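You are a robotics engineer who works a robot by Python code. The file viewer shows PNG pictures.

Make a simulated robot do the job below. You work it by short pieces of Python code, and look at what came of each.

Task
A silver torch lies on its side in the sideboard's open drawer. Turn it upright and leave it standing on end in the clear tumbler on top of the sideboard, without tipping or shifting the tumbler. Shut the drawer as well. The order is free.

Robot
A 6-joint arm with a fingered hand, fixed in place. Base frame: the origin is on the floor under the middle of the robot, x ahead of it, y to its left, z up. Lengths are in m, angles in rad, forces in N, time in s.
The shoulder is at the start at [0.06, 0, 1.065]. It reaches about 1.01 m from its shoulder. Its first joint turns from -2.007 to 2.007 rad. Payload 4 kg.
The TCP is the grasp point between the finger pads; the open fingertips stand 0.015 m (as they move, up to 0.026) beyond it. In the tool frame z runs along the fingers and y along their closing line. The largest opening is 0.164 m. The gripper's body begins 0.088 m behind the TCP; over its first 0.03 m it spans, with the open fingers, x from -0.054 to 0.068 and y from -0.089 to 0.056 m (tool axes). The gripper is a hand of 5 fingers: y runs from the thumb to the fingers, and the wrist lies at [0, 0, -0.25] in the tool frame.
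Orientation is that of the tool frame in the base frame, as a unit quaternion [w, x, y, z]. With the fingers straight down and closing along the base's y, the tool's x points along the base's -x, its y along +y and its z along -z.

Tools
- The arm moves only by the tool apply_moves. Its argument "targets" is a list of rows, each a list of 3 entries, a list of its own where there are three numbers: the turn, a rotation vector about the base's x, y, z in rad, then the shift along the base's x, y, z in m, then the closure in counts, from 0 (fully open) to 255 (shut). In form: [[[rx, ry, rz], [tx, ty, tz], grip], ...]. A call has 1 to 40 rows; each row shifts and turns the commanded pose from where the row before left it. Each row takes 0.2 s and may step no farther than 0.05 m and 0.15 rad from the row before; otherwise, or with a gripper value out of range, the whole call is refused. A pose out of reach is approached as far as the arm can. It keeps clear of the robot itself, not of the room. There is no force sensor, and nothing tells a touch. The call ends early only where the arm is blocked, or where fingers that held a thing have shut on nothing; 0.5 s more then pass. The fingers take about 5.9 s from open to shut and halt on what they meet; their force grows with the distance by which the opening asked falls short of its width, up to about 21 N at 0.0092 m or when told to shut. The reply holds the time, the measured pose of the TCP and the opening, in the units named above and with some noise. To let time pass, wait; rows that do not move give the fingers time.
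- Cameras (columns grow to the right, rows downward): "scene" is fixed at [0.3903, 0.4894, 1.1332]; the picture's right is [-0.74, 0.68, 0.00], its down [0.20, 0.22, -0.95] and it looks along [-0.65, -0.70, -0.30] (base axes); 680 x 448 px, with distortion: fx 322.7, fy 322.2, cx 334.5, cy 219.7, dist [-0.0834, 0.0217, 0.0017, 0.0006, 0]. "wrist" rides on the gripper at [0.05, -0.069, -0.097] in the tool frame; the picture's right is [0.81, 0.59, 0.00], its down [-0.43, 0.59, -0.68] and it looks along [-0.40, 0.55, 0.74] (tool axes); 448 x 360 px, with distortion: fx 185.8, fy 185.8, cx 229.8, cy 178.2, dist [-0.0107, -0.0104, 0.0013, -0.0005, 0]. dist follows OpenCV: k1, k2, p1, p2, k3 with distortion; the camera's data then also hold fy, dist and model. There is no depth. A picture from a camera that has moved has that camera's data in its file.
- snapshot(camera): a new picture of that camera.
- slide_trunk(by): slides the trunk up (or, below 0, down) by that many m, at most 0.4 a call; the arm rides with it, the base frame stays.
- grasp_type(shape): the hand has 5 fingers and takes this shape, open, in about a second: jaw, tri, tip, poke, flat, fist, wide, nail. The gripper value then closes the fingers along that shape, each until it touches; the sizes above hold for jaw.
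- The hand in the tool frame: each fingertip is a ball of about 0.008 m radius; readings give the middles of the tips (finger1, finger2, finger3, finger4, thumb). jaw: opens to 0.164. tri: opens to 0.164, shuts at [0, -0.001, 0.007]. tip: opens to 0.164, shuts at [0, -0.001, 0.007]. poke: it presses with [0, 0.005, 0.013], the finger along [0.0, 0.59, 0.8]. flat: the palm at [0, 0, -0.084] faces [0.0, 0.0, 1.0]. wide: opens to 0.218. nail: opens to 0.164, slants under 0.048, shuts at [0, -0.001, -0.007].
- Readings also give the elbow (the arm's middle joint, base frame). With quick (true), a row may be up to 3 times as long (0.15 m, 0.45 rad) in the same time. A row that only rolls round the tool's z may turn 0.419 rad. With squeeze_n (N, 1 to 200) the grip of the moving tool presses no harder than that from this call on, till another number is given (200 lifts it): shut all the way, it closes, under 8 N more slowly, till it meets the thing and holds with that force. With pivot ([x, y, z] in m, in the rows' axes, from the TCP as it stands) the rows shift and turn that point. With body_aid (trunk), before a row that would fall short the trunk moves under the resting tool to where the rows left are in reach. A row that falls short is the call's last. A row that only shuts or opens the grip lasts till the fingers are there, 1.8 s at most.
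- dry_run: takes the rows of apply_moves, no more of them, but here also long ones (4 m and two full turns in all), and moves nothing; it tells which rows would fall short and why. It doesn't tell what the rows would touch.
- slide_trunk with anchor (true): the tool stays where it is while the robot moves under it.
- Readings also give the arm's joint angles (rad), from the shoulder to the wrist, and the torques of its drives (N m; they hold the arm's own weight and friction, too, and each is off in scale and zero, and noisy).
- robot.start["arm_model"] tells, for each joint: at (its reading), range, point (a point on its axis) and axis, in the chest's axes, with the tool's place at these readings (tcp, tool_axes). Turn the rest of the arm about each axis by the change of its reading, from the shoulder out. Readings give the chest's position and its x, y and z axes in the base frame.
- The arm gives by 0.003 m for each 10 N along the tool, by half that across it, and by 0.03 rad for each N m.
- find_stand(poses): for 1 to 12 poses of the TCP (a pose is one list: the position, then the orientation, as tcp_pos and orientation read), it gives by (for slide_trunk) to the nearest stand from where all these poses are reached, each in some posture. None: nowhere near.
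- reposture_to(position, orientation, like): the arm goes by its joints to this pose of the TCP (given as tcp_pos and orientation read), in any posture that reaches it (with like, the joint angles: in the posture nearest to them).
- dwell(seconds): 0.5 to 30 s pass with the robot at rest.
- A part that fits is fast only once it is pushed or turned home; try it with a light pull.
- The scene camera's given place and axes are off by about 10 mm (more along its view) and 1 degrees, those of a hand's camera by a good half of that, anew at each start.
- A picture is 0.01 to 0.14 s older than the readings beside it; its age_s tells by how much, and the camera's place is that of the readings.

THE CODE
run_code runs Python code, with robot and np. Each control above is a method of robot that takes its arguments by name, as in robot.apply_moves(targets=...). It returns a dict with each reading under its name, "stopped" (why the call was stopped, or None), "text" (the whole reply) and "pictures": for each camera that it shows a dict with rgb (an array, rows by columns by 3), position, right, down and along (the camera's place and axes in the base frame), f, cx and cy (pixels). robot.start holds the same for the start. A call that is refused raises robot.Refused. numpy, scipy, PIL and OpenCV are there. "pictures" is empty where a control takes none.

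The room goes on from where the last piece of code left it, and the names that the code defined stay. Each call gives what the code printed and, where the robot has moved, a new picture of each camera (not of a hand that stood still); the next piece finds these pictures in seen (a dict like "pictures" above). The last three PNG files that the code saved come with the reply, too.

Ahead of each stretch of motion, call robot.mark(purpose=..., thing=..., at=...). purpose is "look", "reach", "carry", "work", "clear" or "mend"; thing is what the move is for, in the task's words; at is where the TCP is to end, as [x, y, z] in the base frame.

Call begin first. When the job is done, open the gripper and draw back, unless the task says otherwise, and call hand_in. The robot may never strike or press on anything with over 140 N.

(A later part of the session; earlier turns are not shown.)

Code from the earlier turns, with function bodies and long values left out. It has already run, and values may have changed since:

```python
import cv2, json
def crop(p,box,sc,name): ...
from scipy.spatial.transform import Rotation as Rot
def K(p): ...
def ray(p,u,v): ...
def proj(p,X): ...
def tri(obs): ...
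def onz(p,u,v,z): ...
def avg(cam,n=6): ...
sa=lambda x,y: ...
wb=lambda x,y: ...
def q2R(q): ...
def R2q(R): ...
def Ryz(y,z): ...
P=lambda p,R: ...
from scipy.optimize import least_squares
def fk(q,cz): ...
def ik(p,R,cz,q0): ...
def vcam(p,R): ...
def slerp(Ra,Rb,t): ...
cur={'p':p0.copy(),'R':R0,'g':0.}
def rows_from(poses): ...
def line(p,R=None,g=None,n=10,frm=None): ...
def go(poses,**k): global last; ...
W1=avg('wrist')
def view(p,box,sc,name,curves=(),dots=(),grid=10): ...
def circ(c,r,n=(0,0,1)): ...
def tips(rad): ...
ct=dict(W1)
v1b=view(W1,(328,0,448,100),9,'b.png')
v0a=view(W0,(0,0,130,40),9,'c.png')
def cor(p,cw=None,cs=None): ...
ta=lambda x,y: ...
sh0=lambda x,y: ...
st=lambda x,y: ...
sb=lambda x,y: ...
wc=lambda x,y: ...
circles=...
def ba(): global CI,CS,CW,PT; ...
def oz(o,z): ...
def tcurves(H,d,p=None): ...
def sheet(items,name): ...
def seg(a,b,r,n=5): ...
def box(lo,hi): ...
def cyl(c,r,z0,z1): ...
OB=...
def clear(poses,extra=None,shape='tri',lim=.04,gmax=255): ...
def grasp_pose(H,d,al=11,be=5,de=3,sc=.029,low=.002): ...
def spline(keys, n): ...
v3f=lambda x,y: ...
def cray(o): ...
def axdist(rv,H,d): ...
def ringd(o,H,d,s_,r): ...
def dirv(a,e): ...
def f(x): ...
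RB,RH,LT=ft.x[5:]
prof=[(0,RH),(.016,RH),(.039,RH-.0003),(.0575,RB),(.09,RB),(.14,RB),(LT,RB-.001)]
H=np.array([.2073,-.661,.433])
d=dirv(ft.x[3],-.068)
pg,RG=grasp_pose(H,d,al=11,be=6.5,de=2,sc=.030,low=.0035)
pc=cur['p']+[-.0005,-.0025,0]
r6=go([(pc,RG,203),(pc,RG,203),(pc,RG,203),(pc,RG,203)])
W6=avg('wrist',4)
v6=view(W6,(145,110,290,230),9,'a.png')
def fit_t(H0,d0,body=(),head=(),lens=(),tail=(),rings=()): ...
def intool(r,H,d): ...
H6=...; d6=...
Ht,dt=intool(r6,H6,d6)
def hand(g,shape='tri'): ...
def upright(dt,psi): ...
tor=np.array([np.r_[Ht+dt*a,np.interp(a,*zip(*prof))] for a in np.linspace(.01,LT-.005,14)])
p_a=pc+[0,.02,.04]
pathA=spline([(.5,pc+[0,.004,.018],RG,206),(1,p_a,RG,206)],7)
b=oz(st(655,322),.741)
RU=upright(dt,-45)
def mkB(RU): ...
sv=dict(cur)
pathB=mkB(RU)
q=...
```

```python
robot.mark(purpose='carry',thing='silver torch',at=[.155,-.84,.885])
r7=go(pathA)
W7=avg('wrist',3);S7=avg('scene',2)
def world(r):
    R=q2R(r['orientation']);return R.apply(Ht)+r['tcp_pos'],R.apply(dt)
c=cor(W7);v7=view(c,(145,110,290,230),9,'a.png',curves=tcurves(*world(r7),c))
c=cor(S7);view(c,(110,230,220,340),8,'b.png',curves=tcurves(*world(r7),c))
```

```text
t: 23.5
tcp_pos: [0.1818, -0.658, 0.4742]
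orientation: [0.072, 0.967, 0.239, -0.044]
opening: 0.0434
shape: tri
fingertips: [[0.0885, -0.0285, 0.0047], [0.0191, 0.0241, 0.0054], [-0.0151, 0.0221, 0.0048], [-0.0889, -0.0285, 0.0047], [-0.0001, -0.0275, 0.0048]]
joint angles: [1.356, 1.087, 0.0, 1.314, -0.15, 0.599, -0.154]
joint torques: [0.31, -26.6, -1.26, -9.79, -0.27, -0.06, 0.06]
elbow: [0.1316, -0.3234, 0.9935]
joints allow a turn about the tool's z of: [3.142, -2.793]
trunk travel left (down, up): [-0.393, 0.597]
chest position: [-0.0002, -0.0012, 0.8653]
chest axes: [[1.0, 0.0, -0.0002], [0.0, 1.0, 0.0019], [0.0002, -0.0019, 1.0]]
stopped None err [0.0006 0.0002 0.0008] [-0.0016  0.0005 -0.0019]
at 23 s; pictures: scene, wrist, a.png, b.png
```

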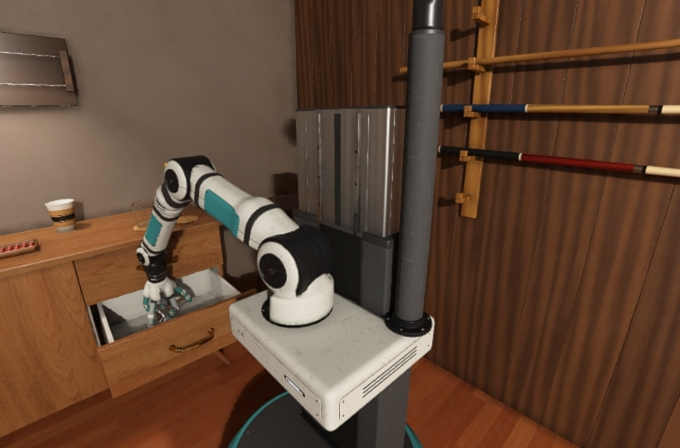

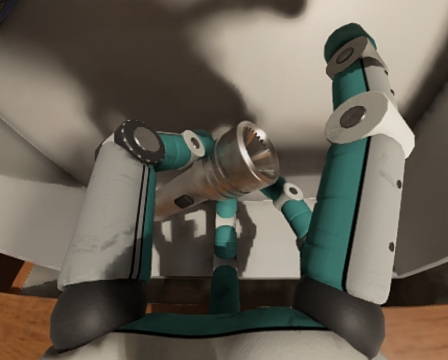

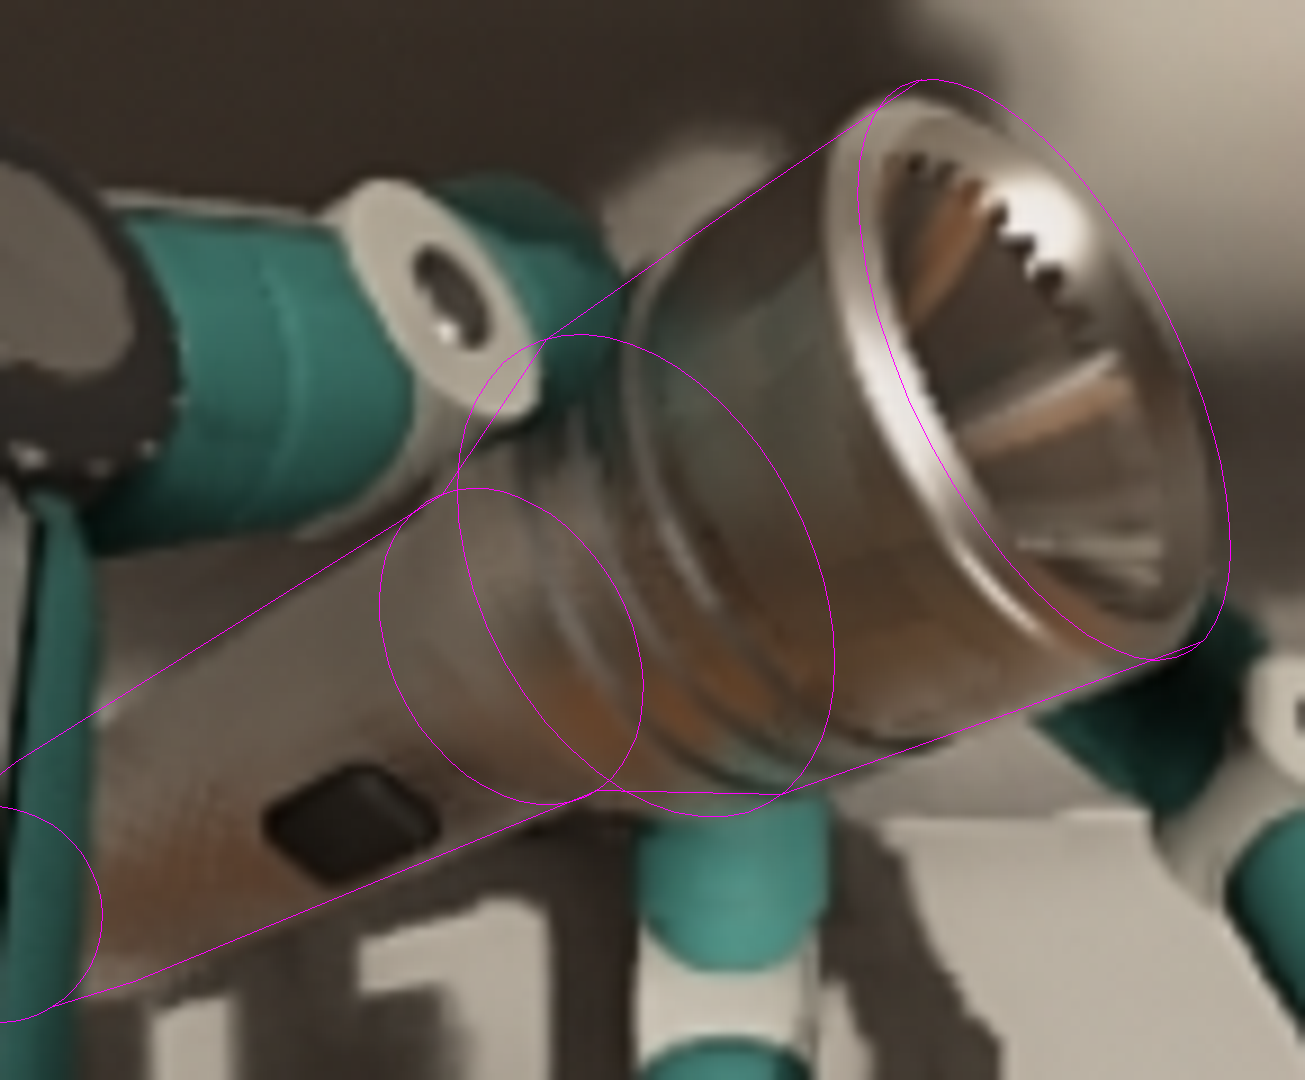

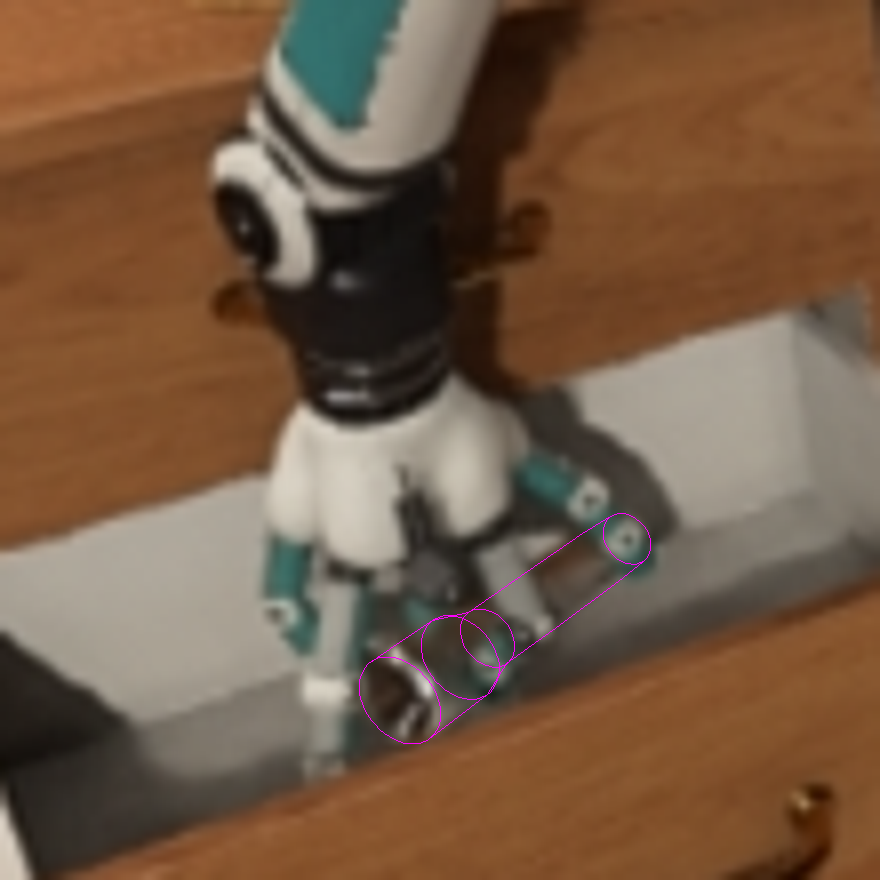

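```python
pathB=spline([(.18,np.array([.187,-.597,.54]),RG,206),(.36,np.array([.19,-.57,.66]),slerp(RG,RU,.06),206),(.6,np.array([.185,-.60,.84]),slerp(RG,RU,.55),206),(.82,np.array([.165,-.695,.975]),slerp(RG,RU,.92),206),(1,np.array([.155,-.79,.995]),RU,206)],30)
clear(pathB,tor,gmax=192)
r8=go(pathB)
W8=avg('wrist',5);S8=avg('scene',6)
def toolcam(W):
    c=dict(ct);c['rgb']=W['rgb'];return c
T8=toolcam(W8);v8=view(T8,(145,110,290,230),9,'a.png')
def tumb(): return [circ(CI['rim'][:3],CI['rim'][3]),circ(CI['coaster'][:3],CI['coaster'][3])]
c=cor(S8);view(c,(105,120,215,240),9,'b.png',curves=tcurves(*world(r8),c)+tumb())
view(cor(W8),(0,0,448,360),2.8,'c.png',curves=tumb())
```

```text
[(('palm', 'uh'), (0.0218, 0)), (('f1', 'front'), (0.0224, 7)), (('torch', 'tumbler'), (0.0229, 29)), (('cam', 'front'), (0.0247, 2)), (('f3', 'face'), (0.0296, 0)), (('f3', 'uh'), (0.0351, 2)), (('torch', 'floor'), (0.0397, 0))]
Traceback (most recent call last):
  File "code27", line 4, in <module>
    r8=go(pathB)
  File "code5", line 29, in go
    r=robot.apply_moves(targets=rows_from(poses),**k);last=r
Refused: row 14 steps farther than a row can; nothing moved
at 23 s; pictures: scene, wrist
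```

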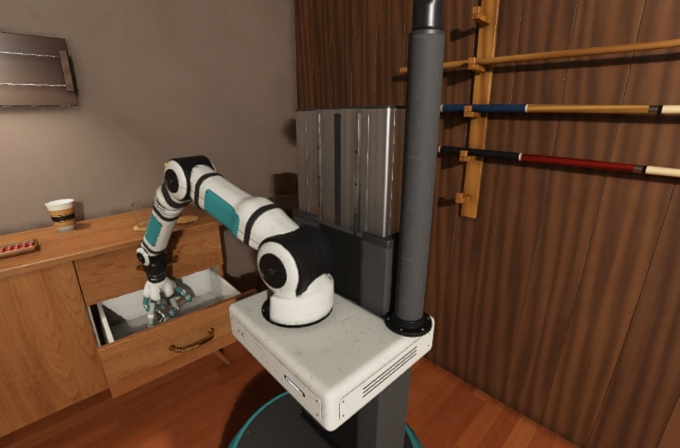

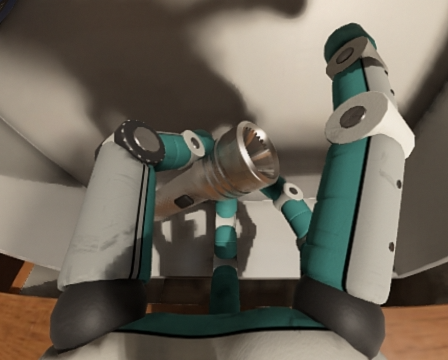

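```python
pathB=spline([(.16,np.array([.187,-.597,.54]),RG,206),(.32,np.array([.19,-.57,.66]),slerp(RG,RU,.08),206),(.58,np.array([.185,-.60,.84]),slerp(RG,RU,.53),206),(.82,np.array([.165,-.695,.975]),slerp(RG,RU,.91),206),(1,np.array([.155,-.79,.997]),RU,206)],35)
clear(pathB,tor,gmax=192);print(max(np.linalg.norm(a[0]) for a in rows_from(pathB)))
r8=go(pathB)
W8=avg('wrist',5);S8=avg('scene',6)
def toolcam(W):
    c=dict(ct);c['rgb']=W['rgb'];return c
T8=toolcam(W8);v8=view(T8,(145,110,290,230),9,'a.png')
def tumb(): return [circ(CI['rim'][:3],CI['rim'][3]),circ(CI['coaster'][:3],CI['coaster'][3])]
c=cor(S8);view(c,(105,120,215,240),9,'b.png',curves=tcurves(*world(r8),c)+tumb())
view(cor(W8),(0,0,448,360),2.8,'c.png',curves=tumb())
```

```text
[(('palm', 'uh'), (0.0216, 0)), (('f1', 'front'), (0.0218, 8)), (('cam', 'front'), (0.0246, 2)), (('torch', 'tumbler'), (0.0248, 34)), (('f3', 'face'), (0.0293, 0)), (('f3', 'uh'), (0.0351, 2)), (('torch', 'floor'), (0.0395, 0))]
0.13865466450528707
t: 30.9
tcp_pos: [0.1556, -0.7905, 0.9999]
orientation: [0.204, 0.701, -0.341, 0.593]
opening: 0.0436
shape: tri
fingertips: [[0.0885, -0.0285, 0.0047], [0.0164, 0.024, 0.0049], [-0.015, 0.0205, 0.0051], [-0.0889, -0.0285, 0.0047], [-0.0005, -0.0271, 0.0057]]
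joint angles: [1.695, 0.572, 0.0, 1.311, 1.548, 0.88, -0.112]
joint torques: [0.07, -24.22, -0.67, -13.25, 1.12, 0.48, 0.18]
elbow: [0.0316, -0.2204, 1.1402]
joints allow a turn about the tool's z of: [2.967, -2.793]
trunk travel left (down, up): [-0.393, 0.597]
chest position: [-0.0008, -0.001, 0.8653]
chest axes: [[1.0, 0.0, 0.0005], [0.0, 1.0, 0.0017], [-0.0005, -0.0017, 1.0]]
stopped None err [ 0.0006 -0.0005  0.0029] [-0.0002  0.0019  0.0016]
at 31 s; pictures: scene, wrist, a.png, b.png, c.png
```

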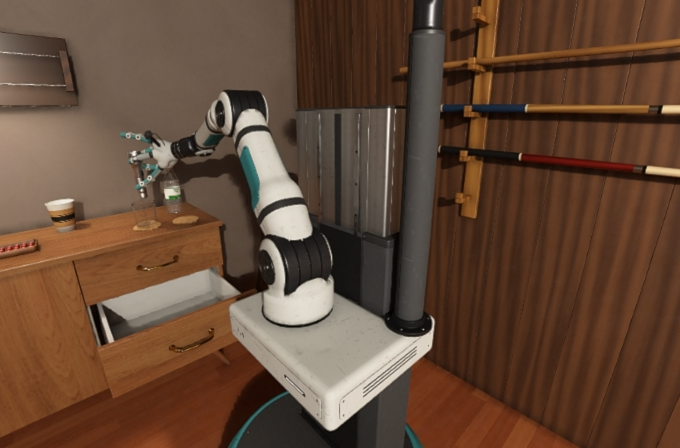

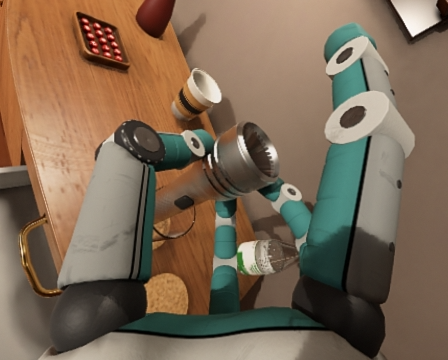

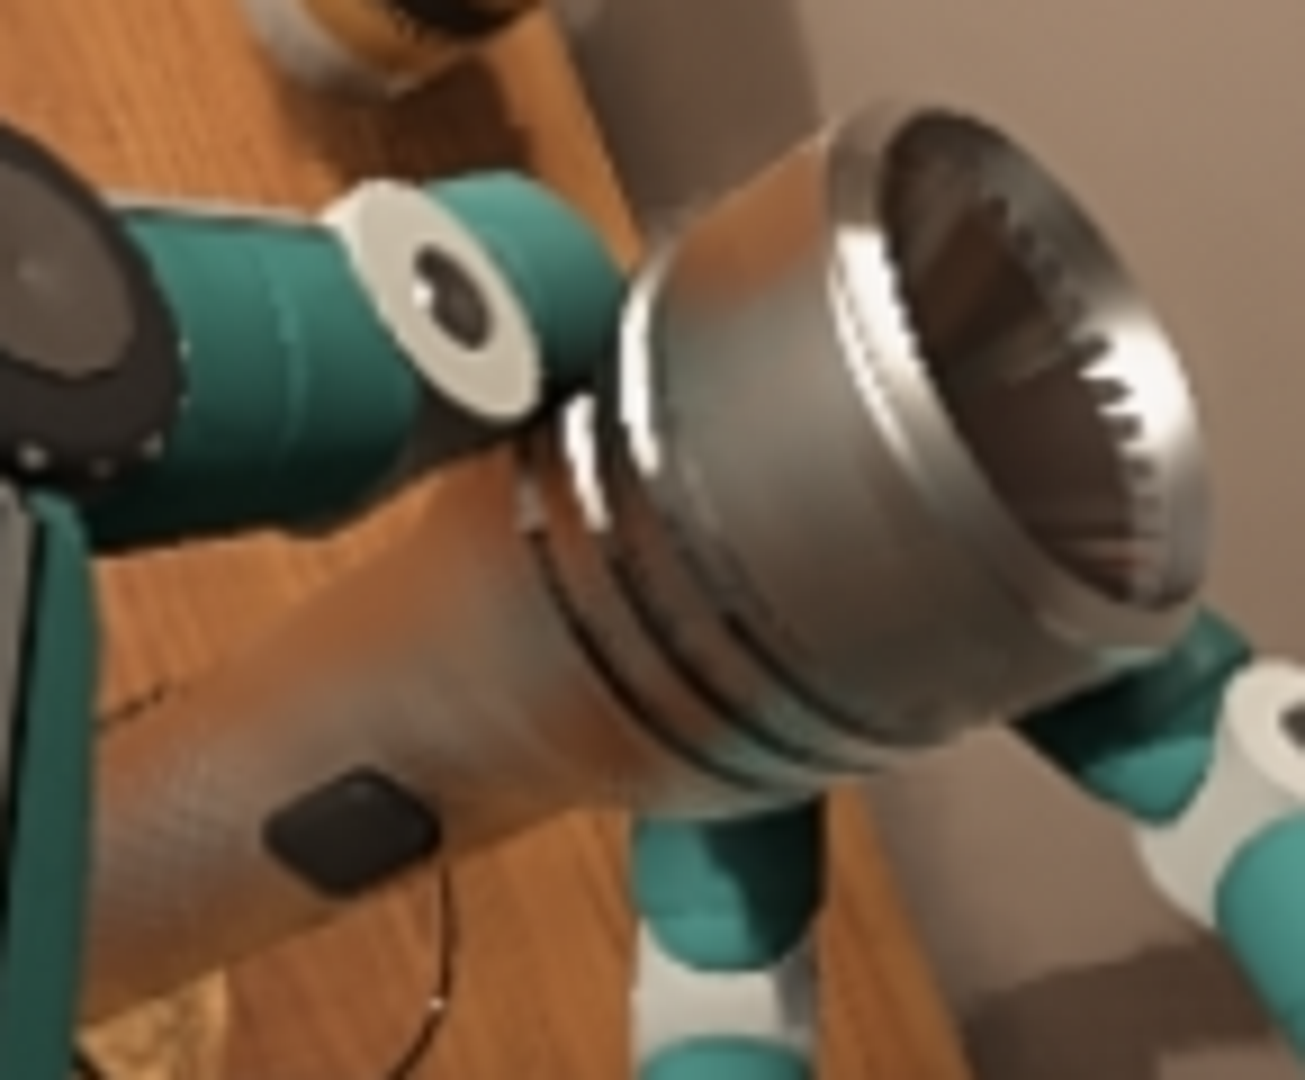

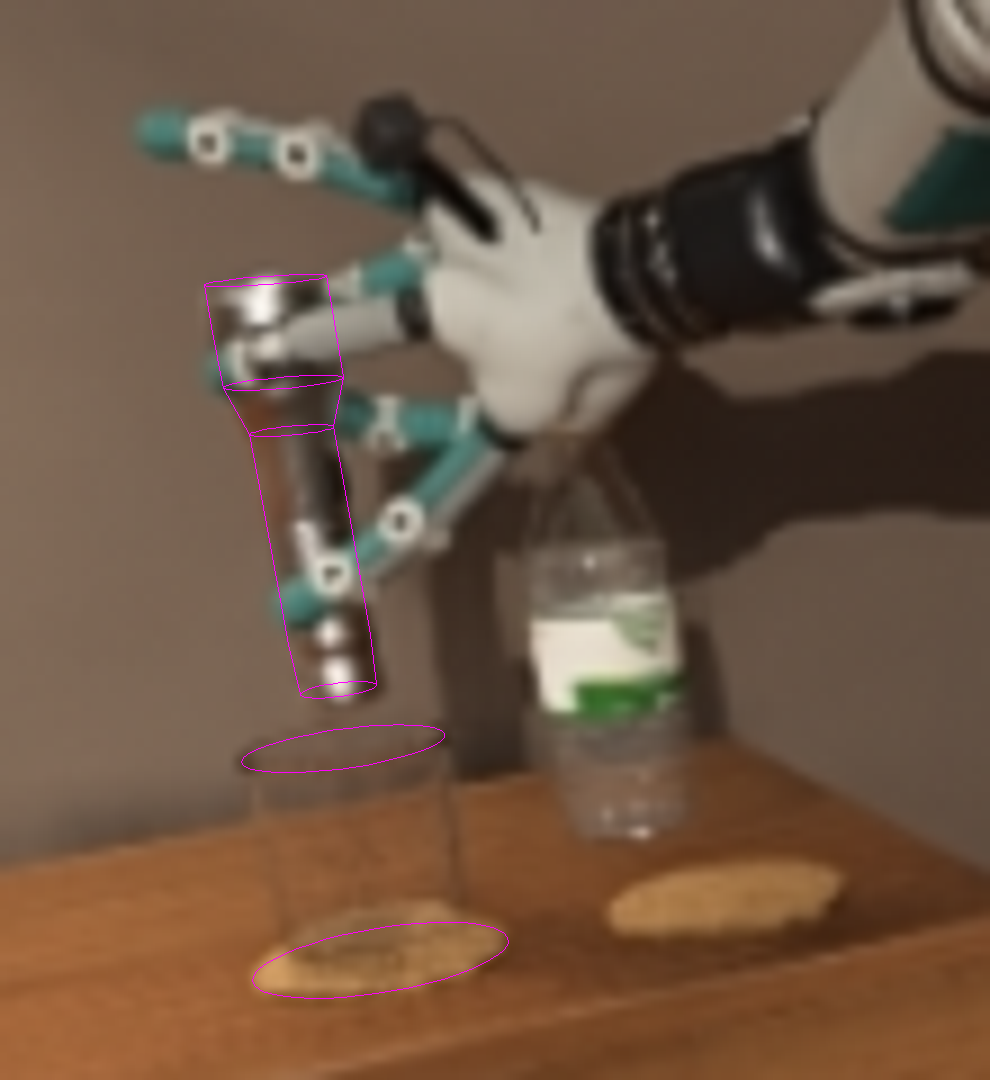

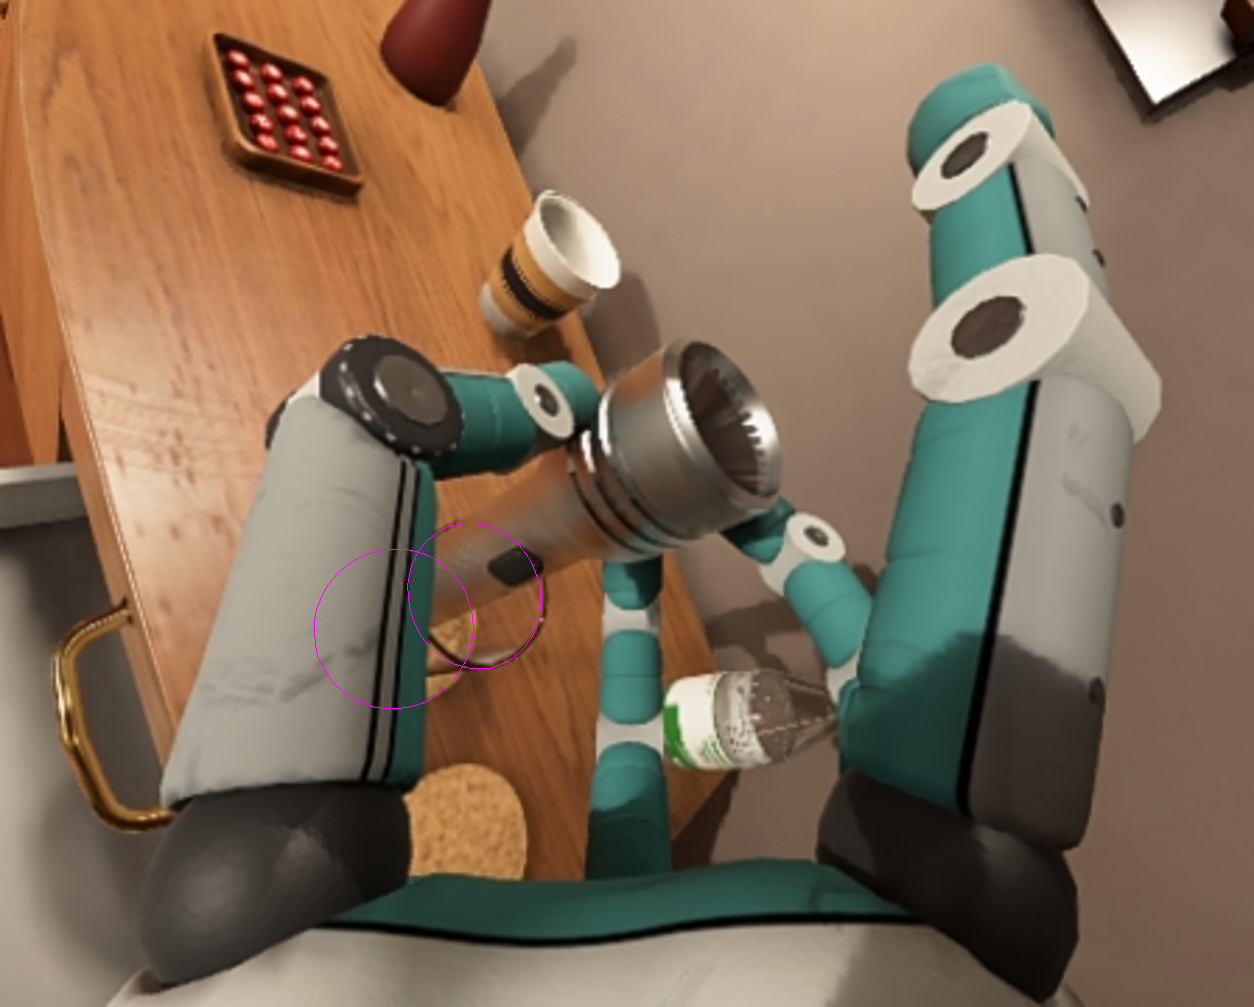

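```python
T6=toolcam(W6);T7=toolcam(W7)
vv=lambda T:(lambda x,y:(T,145+x/9-.5,110+y/9-.5))
u6,u7,u8=vv(T6),vv(T7),vv(T8)
print(fit_t(Ht,dt,[u6(*a) for a in[(120,692),(200,645),(300,577),(130,992),(240,940),(480,838)]],[u6(*a) for a in[(680,232),(800,155),(1000,727),(1100,690)]],
 [u6(*a) for a in[(900,100),(845,135),(830,210),(850,330),(905,460),(970,560),(1160,662),(1200,590),(1203,480),(1170,360),(1100,240),(990,130)]]))
H8,d8=fit_t(Ht,dt,[u8(*a) for a in[(110,735),(180,688),(330,585),(100,1018),(220,970),(460,858),(560,812)]],[u8(*a) for a in[(700,212),(810,140),(980,733),(1090,683)]],
 [u8(*a) for a in[(895,97),(838,135),(824,210),(845,330),(903,460),(968,560),(1170,650),(1207,580),(1210,480),(1175,360),(1105,240),(990,130)]])
print(H8,d8)
# grooves: free circles on the axis give a second estimate of the tilt
gro=[[u8(*a) for a in[(540,540),(580,630),(650,715),(720,768),(765,787)]],[u8(*a) for a in[(615,560),(660,635),(720,702),(790,752),(860,772)]]]
top=[u8(*a) for a in[(935,110),(895,135),(882,190),(900,280),(945,395),(1010,500),(1080,575),(1150,608),(1195,585),(1210,480),(1175,360),(1105,240),(1020,148)]]
bo=[u8(*a) for a in[(110,735),(180,688),(330,585),(100,1018),(220,970),(460,858),(560,812)]];he=[u8(*a) for a in[(700,212),(810,140),(980,733),(1090,683)]]
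def f(x):
    Hh=x[:3];dd=np.array([-1,x[3],x[4]]);dd/=np.linalg.norm(dd)
    return np.r_[[(axdist(cray(o),Hh,dd)[0]-RB)*1100 for o in bo],[(axdist(cray(o),Hh,dd)[0]-RH)*1500 for o in he],[ringd(o,Hh,dd,0,x[5]) for o in top],[ringd(o,Hh,dd,x[6],RH-.0007) for o in gro[0]],[ringd(o,Hh,dd,x[7],RH-.0007) for o in gro[1]]]
ff=least_squares(f,np.r_[H8,.15,.22,.019,.03,.025],x_scale=.01);dd=np.array([-1,ff.x[3],ff.x[4]]);dd/=np.linalg.norm(dd);print(ff.x,dd,ff.fun.round(1))
rc=CI['rim'][:2]
im=W1['rgb'].astype(float);E=dict(W1);E['rgb']=np.clip(128+3*(im-cv2.GaussianBlur(im,(0,0),4)),0,255).astype(np.uint8)
view(cor(W1),(338,0,448,90),11,'a.png',curves=[circ([*rc,.7445],.034)])
view(cor(E),(338,0,448,90),11,'b.png')
for o in[v1b(350,510),v1b(450,568),v1b(600,648),v1b(600,6),v1b(850,3),v0a(20,185),v0a(200,133),v0a(300,103)]:
    print(np.round(axdist(cray(o),np.array([*rc,0]),np.array([0,0,1.])),4))
```

```text
res [ 0.3 -0.   0.4  0.7 -0.1 -0.4  0.2 -0.2  0.2  0.2  0.7 -0.1 -0.2 -0.1
  0.1  0.1  0.3  0.6 -0.3 -0.8 -0.3  0.4]
(array([ 0.0308, -0.0057, -0.0024]), array([-0.9694,  0.1211,  0.2137]))
res [-0.2 -0.2 -0.1 -0.3  0.3 -0.3 -0.4  1.1  0.3  0.7 -0.   0.5 -0.   0.1
  0.2  0.3 -0.2  0.   0.4 -0.2 -0.4 -0.1  0.6]
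[ 0.0308 -0.0056 -0.0014] [-0.9632  0.1544  0.22  ]
[ 0.0324 -0.006  -0.0018  0.1406  0.1989  0.0183  0.0318  0.0261] [-0.9716  0.1366  0.1932] [-0.9 -0.8 -0.6 -1.  -0.3 -0.6 -0.7  0.7  0.1  0.5 -0.  -0.2 -0.5 -0.4
  0.4  0.5  0.4  0.  -0.2  0.1  0.1  0.1  0.4  0.4 -0.1 -0.   0.3  0.1
 -0.4  0.   0.2  0.2 -0.2 -1.1]
[0.0337 0.7484]
[0.0359 0.78  ]
[0.0378 0.8181]
[0.0326 0.7529]
[0.0344 0.8025]
[0.0384 0.8173]
[0.0361 0.7646]
[0.0333 0.7317]
at 31 s; pictures: a.png, b.png
```

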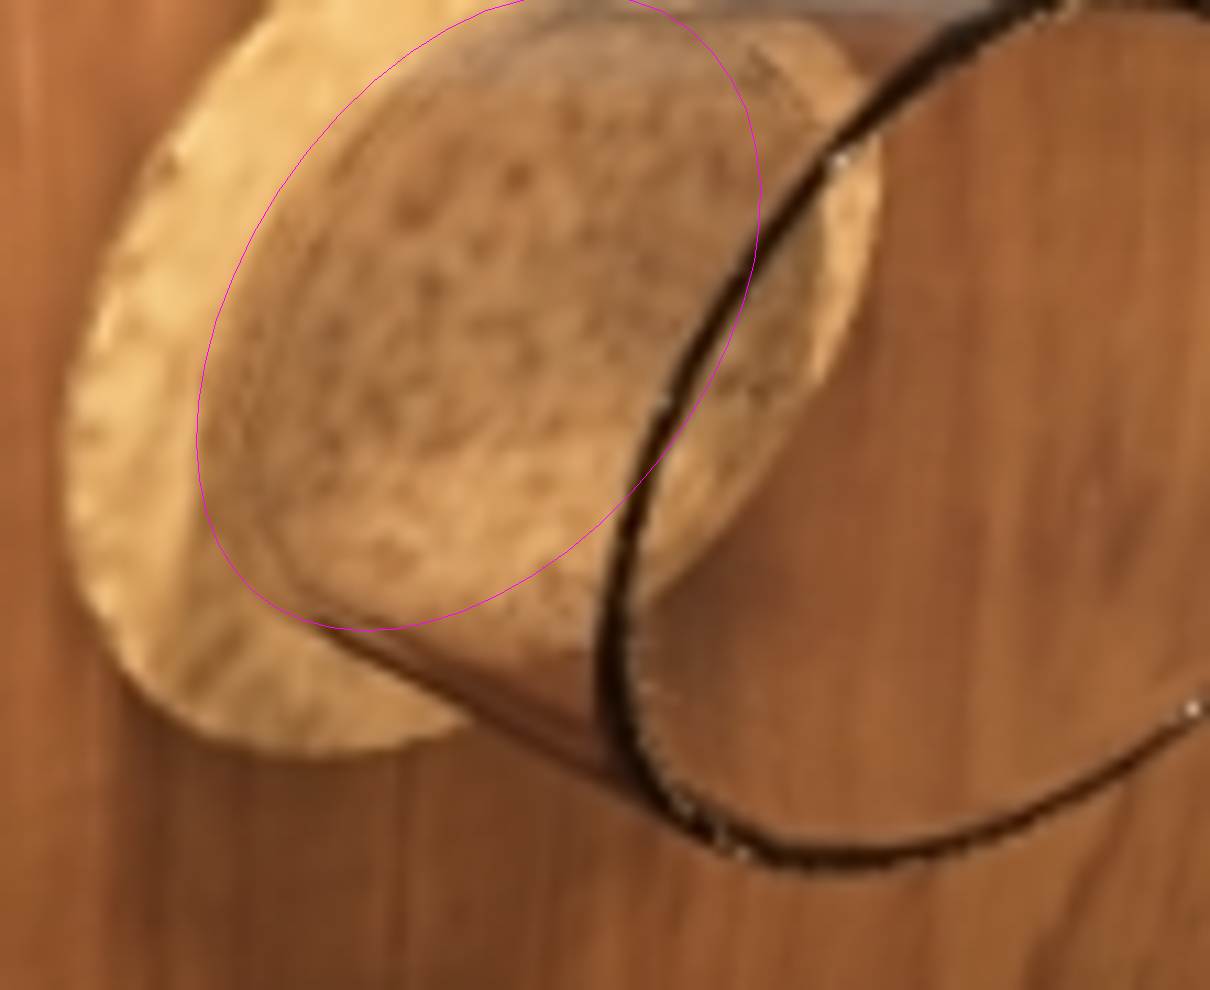

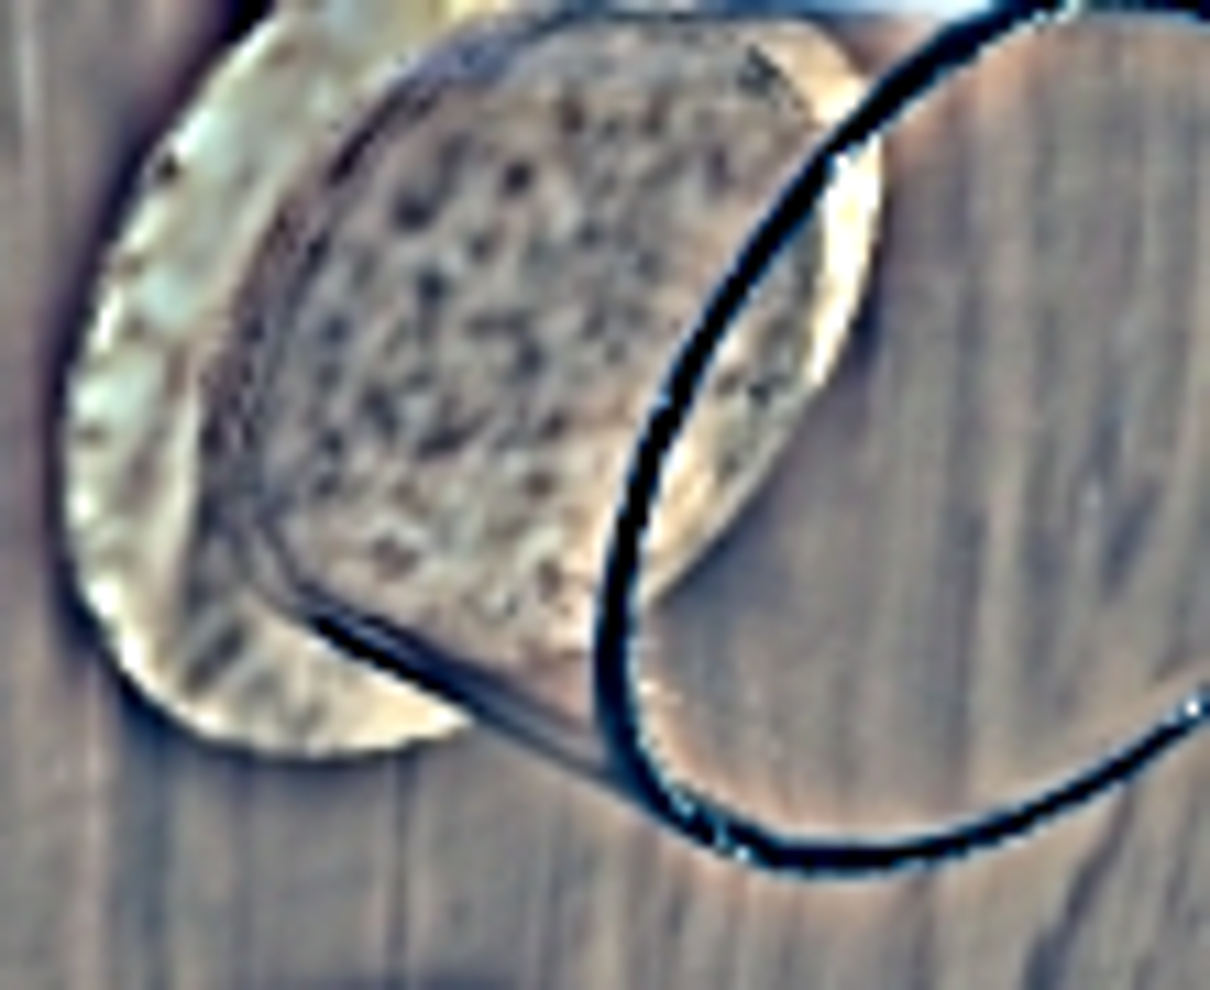

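```python
ve=lambda x,y:(W1,338+x/11-.5,y/11-.5)
fl=[ve(*a) for a in[(760,48),(805,110),(826,240),(810,370),(256,450),(322,240),(420,115),(292,585)]]
up=np.array([0,0,1.])
r_=least_squares(lambda x:[ringd(o,np.array([*rc,x[0]]),up,0,x[1]) for o in fl],[.755,.031],x_scale=.01);print(r_.x,r_.fun.round(1))
fl2=fl+[v0a(65,45),v0a(110,100),v0a(150,122)]
r_=least_squares(lambda x:[ringd(o,x[:3],up,0,x[3]) for o in fl2],[*rc,.755,.031],x_scale=.01);print(r_.x,r_.fun.round(1))
v8c=view(W8,(140,170,220,260),12,'a.png')
vs8=view(S8,(115,140,170,235),11,'b.png')
```

```text
[0.7585 0.0332] [-0.6 -0.6 -0.3  1.5  0.3  0.  -0.2  0.3]
[ 0.1523 -0.8444  0.7627  0.033 ] [-0.1 -0.3 -0.5  1.1  0.1  0.2  0.3 -0.4 -0.3  0.1  0.2]
at 31 s; pictures: a.png, b.png
```

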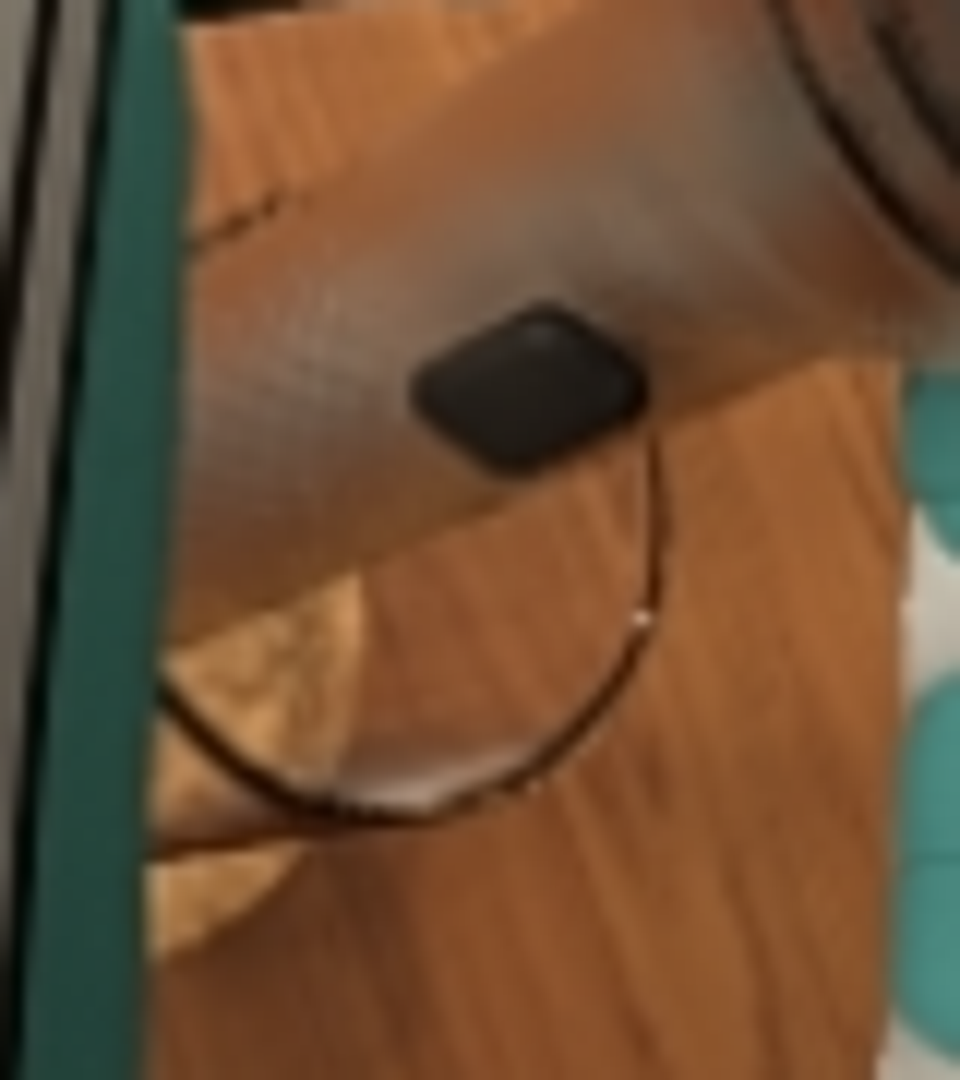

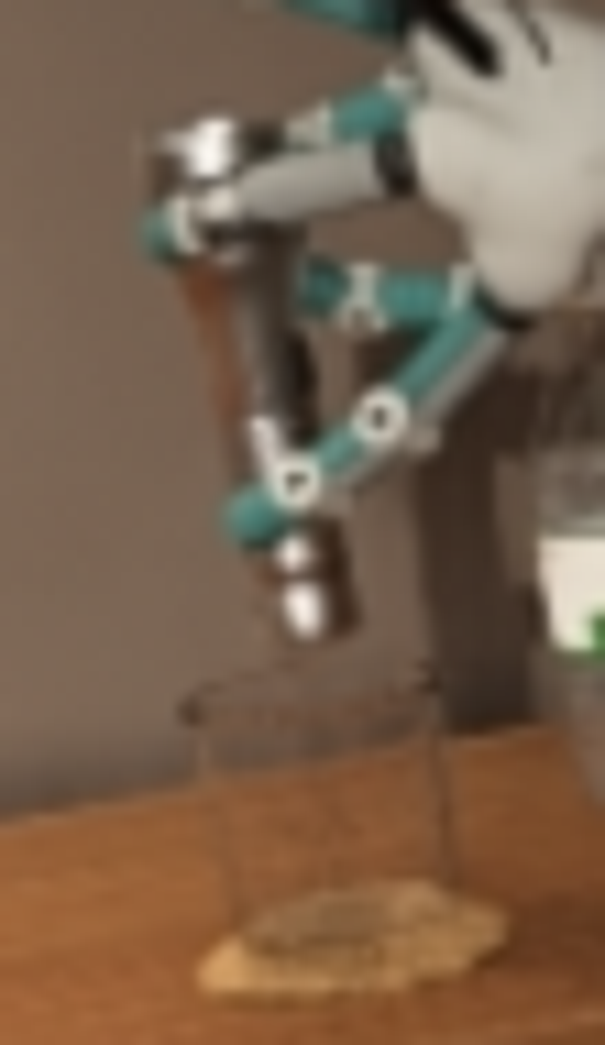

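```python
circles['rim'][1].extend([v8c(*a) for a in[(200,238),(265,207),(655,450),(656,560),(625,660),(540,765),(410,818),(290,795),(180,705)]])
ba();rc=CI['rim'][:2]
Ht=np.array([.0318,-.0057,-.0016]);dt=np.array([-.966,.147,.211]);dt/=np.linalg.norm(dt)
RU=upright(dt,-45)
v=np.array([-.0889,-.0285,.0047])-Ht;off=RU.apply(v-dt*(v@dt));print(off,np.linalg.norm(off));eo=off/np.linalg.norm(off)
def tcp_for(ztail): return np.array([*rc,ztail])+.010*eo-RU.apply(Ht+dt*LT)
bias=np.array([.0005,0,.002])
pin=tcp_for(.812)-bias;print(pin,tcp_for(.758))
path=spline([(.5,pin+[0,.003,.047],RU,206),(1,pin,RU,206)],12)
print(np.array([a[0]+a[1].apply(Ht+dt*LT)-[*rc,0] for a in path]))
robot.mark(purpose='carry',thing='silver torch',at=tcp_for(.758).tolist())
r9=go(path)
W9=avg('wrist',8);S9=avg('scene',4)
c=cor(S9);view(c,(105,130,215,240),9,'b.png',curves=tcurves(*world(r9),c)+tumb())
v9=view(W9,(130,140,260,270),9,'a.png')
```

```text
k [ 0.2 -1. ];k [-0.4 -0.1];k [ 0.2 -0.6];k [-0.5  0.3];k [0.9 2.7];k [ 0.2 -0.4];k [-0.3 -0.4];k [-0.6 -0.6];k [-0.3  0.1];k [-0.6 -0.3];k [0.6 0.5];k [0.  0.4];k [0.1 0.4];
 uh- [ 0.0946 -0.7406  0.6325] [[0.2, -0.3], [0.2, 0.0], [0.0, -0.3]]
 uh+ [ 0.2205 -0.7406  0.633 ] [[0.4, -0.2], [0.3, 0.2], [-0.2, -0.2]]
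 btn [ 0.1423 -0.6948  0.4425] [[0.4, -0.3], [0.0, 0.2], [-0.2, -0.2], [0.2, -0.1], [-0.0, -0.1]]
 fc- [-0.0851 -0.4634  0.5426] [[0.1, 0.2], [-0.1, 0.2], [0.7, -0.6], [-0.2, 0.6]]
 fc+ [ 0.4003 -0.4646  0.544 ] [[0.2, 0.1], [-0.4, 0.2]]
 blue [ 0.0802 -0.528   0.468 ] [[0.3, 0.6], [0.3, -0.3], [0.2, 0.1]]
 floorc [-0.0457 -0.4928  0.3983] [[0.1, 0.0], [-0.1, -0.0]]
 rim [ 0.1521 -0.8492  0.8364  0.039 ] [-0.1, -0.2, -0.3, 0.1, 0.4, 1.0, -0.1, -0.4, 0.0, -0.1, 0.7, 0.6, -0.2, -0.2, -0.1, 0.2, -0.3, 0.1, -0.2, 0.8, 0.2, -0.2, -0.3, 0.0, -0.3, -1.0]
 coaster [ 0.1527 -0.8479  0.744   0.0498] [0.1, 0.2, -0.0, 0.0, -0.2, 0.0, 0.1, -0.2, 0.2, -0.1, 0.3, -0.1, -0.0, 0.1, -0.3, -0.1, 0.1, -0.6]
CW [ 0.002  -0.0017 -0.0016 -0.0052  0.0104 -0.0104] CS [-0.0064  0.002   0.0183 -0.0041 -0.0068  0.0062]
[ 0.0158  0.0417 -0.    ] 0.04462579899937413
[ 0.1508 -0.8367  0.9386] [ 0.1513 -0.8367  0.8866]
[[0.0044 0.0476 0.8682]
 [0.0041 0.0396 0.8675]
 [0.0037 0.0307 0.8661]
 [0.0034 0.0222 0.8637]
 [0.0031 0.0156 0.8606]
 [0.003  0.0123 0.857 ]
 [0.003  0.0113 0.8516]
 [0.003  0.0105 0.8437]
 [0.003  0.0099 0.8345]
 [0.003  0.0095 0.825 ]
 [0.003  0.0094 0.8166]
 [0.003  0.0093 0.81  ]]
t: 34.5
tcp_pos: [0.1519, -0.8368, 0.94]
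orientation: [0.194, 0.695, -0.352, 0.596]
opening: 0.0437
shape: tri
fingertips: [[0.0885, -0.0285, 0.0047], [0.0182, 0.024, 0.0052], [-0.015, 0.0205, 0.0051], [-0.0889, -0.0285, 0.0047], [-0.0005, -0.0271, 0.0057]]
joint angles: [1.691, 0.768, 0.0, 1.141, 1.573, 0.878, -0.115]
joint torques: [0.33, -26.74, -0.67, -13.83, 1.09, 0.61, 0.08]
elbow: [0.0275, -0.2702, 1.0899]
joints allow a turn about the tool's z of: [3.142, -2.793]
trunk travel left (down, up): [-0.393, 0.597]
chest position: [-0.0008, -0.0012, 0.8653]
chest axes: [[1.0, 0.0, 0.0005], [0.0, 1.0, 0.002], [-0.0005, -0.002, 1.0]]
stopped None err [ 0.0011 -0.0001  0.0014] [0.0044 0.0001 0.0012]
at 35 s; pictures: scene, wrist, b.png, a.png
```

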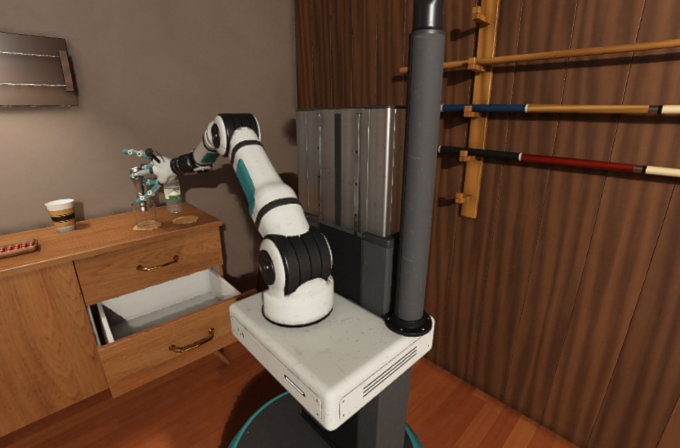

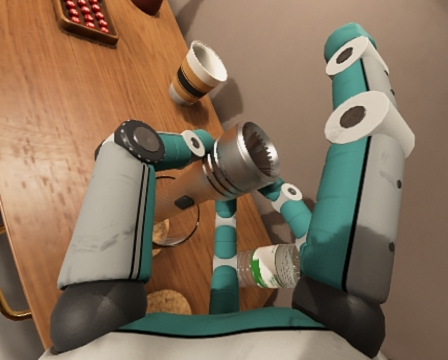

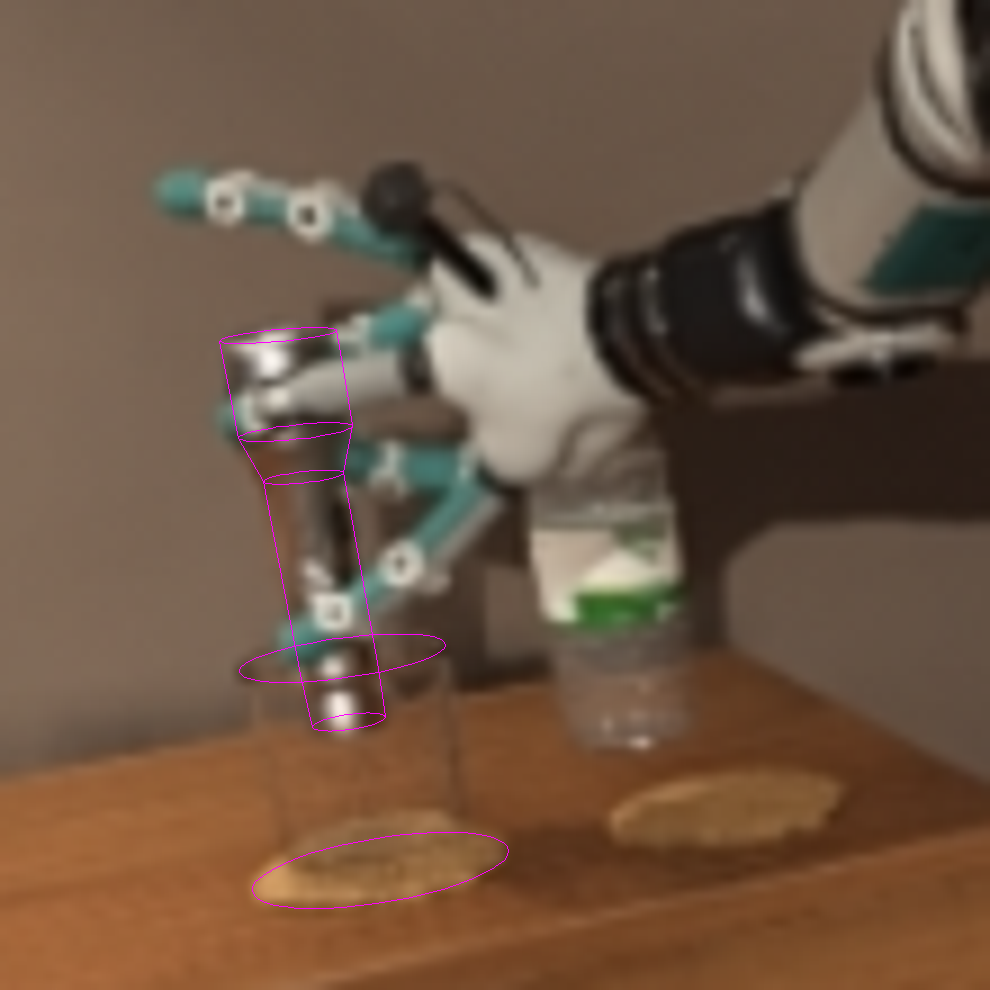

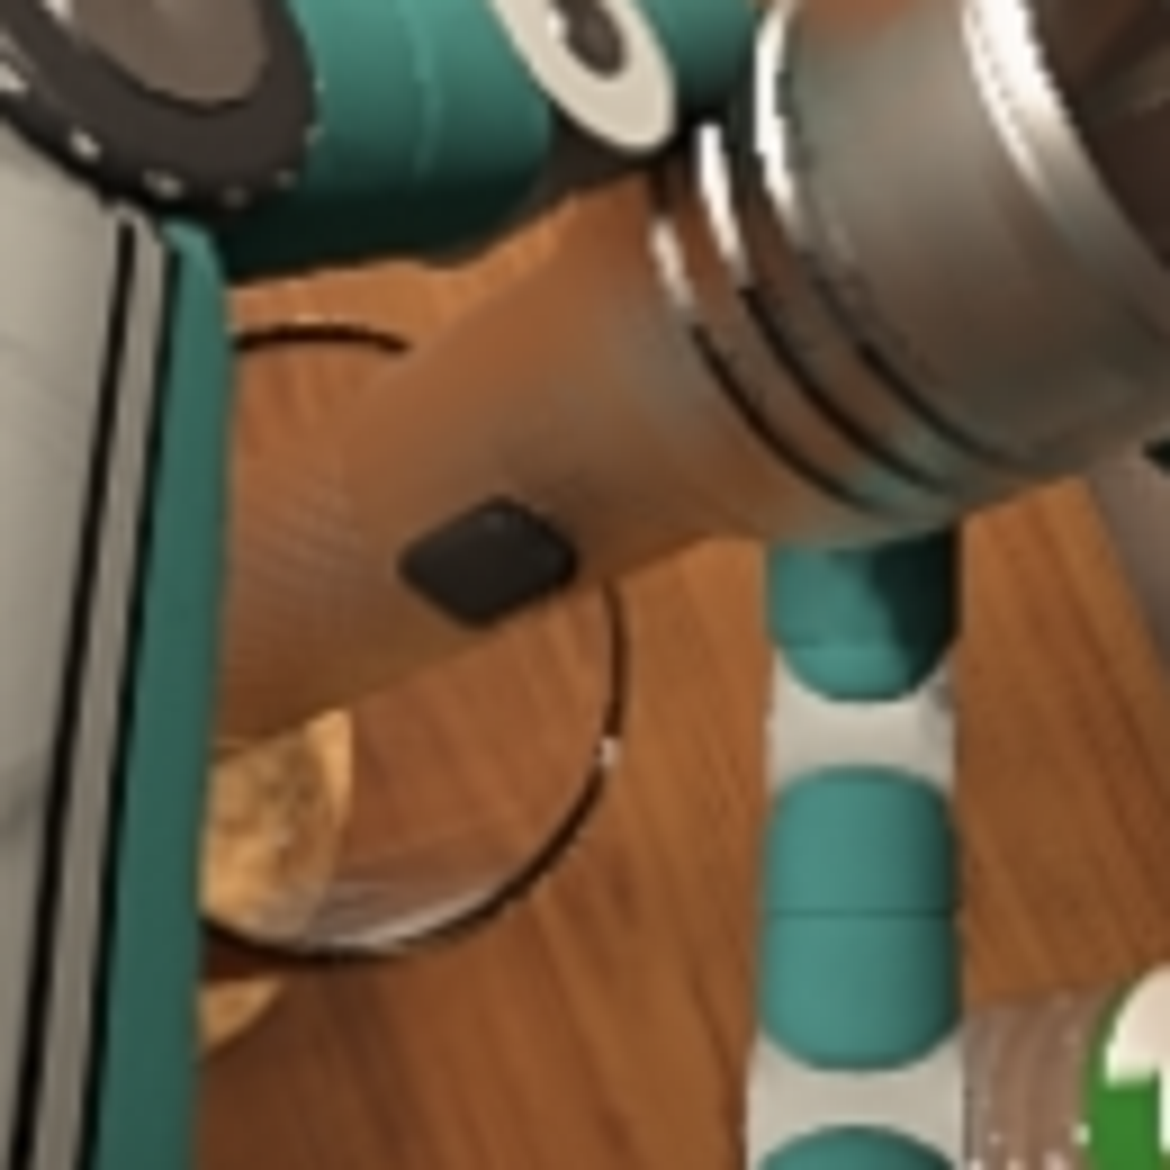

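```python
rim9=[v9(*a) for a in[(245,341),(320,331),(400,345),(612,595),(620,680),(600,770),(550,850),(480,918),(400,952),(320,960),(220,930)]]
def handcam(W,r):
    R=q2R(r['orientation']);c=dict(W);c.update({k:R.apply(ct[k]) for k in('right','down','along')});c['position']=R.apply(ct['position'])+r['tcp_pos'];return c
def rimfit(obs,r,rr=.0388):
    c=handcam(obs[0][0],r)
    f=least_squares(lambda x:[ringd((c,o[1],o[2]),x,up,0,rr) for o in obs],CI['rim'][:3],x_scale=.01);X=f.x
    R=q2R(r['orientation']);Hh,dd=world(r);f4=R.apply(r['fingertips'][3])+r['tcp_pos']
    print('rim',X,f.fun.round(1),'tail rel',Hh+dd*LT-X,'f4 rel',f4-X,np.linalg.norm((f4-X)[:2]))
    return X
for rr in(.038,.039,.04):X9=rimfit(rim9,r9,rr)
OB['tumbler']=cyl(rc,.0402,.74,.838)
clear([(np.array(r9['tcp_pos'])-[0,0,a],RU,192) for a in np.linspace(0,.06,13)],lim=.03)
```

```text
rim [ 0.1496 -0.8486  0.8401] [-0.5  0.   0.4  0.2  0.3 -0.  -0.7 -0.2  0.   0.4  0.1] tail rel [ 0.0067  0.0092 -0.0288] f4 rel [0.0224 0.0508 0.0173] 0.055512954274914234
rim [ 0.1499 -0.8515  0.8353] [-0.5  0.   0.4  0.2  0.3 -0.  -0.7 -0.2  0.   0.4  0.1] tail rel [ 0.0063  0.0122 -0.024 ] f4 rel [0.0221 0.0537 0.0221] 0.05810195869168169
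rim [ 0.1502 -0.8545  0.8305] [-0.5  0.   0.4  0.2  0.3 -0.  -0.7 -0.2  0.   0.4  0.1] tail rel [ 0.006   0.0151 -0.0192] f4 rel [0.0218 0.0567 0.0269] 0.06072597247211455
[(('f3', 'tumbler'), (0.0044, 12)), (('f4', 'tumbler'), (0.0058, 4))]
at 35 s; pictures: none, as the robot has not moved
```

```python
pl=cur['p']+[-.002,-.0005,-.047]
r10=go(line(pl,n=10))
W10=avg('wrist',4);S10=avg('scene',4)
Hh,dd=world(r10);print('tail',Hh+dd*LT,dd)
c=cor(S10);view(c,(105,130,215,240),9,'b.png',curves=tcurves(*world(r10),c)+tumb())
v10=view(cor(handcam(W10,r10)),(130,140,260,270),9,'a.png',curves=[circ([.1499,-.8515,.8353],.039)])
```

```text
t: 36.9
tcp_pos: [0.1481, -0.8371, 0.892]
orientation: [0.194, 0.695, -0.352, 0.596]
opening: 0.0439
shape: tri
fingertips: [[0.0885, -0.0285, 0.0047], [0.0182, 0.024, 0.0052], [-0.015, 0.0205, 0.0051], [-0.0889, -0.0285, 0.0047], [-0.0005, -0.0271, 0.0057]]
joint angles: [1.695, 0.817, 0.0, 1.18, 1.642, 0.885, -0.227]
joint torques: [-0.07, -27.94, -0.94, -13.35, 1.17, 0.89, 0.0]
elbow: [0.027, -0.2849, 1.0793]
joints allow a turn about the tool's z of: [3.142, -2.793]
trunk travel left (down, up): [-0.393, 0.597]
chest position: [-0.0008, -0.0012, 0.8653]
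chest axes: [[1.0, 0.0, 0.0005], [0.0, 1.0, 0.002], [-0.0005, -0.002, 1.0]]
stopped None err [-0.0007  0.0001  0.0004] [0.0044 0.0001 0.0012]
tail [ 0.1524 -0.8396  0.7634] [-0.0001  0.0044 -1.    ]
at 37 s; pictures: scene, wrist, b.png, a.png
```

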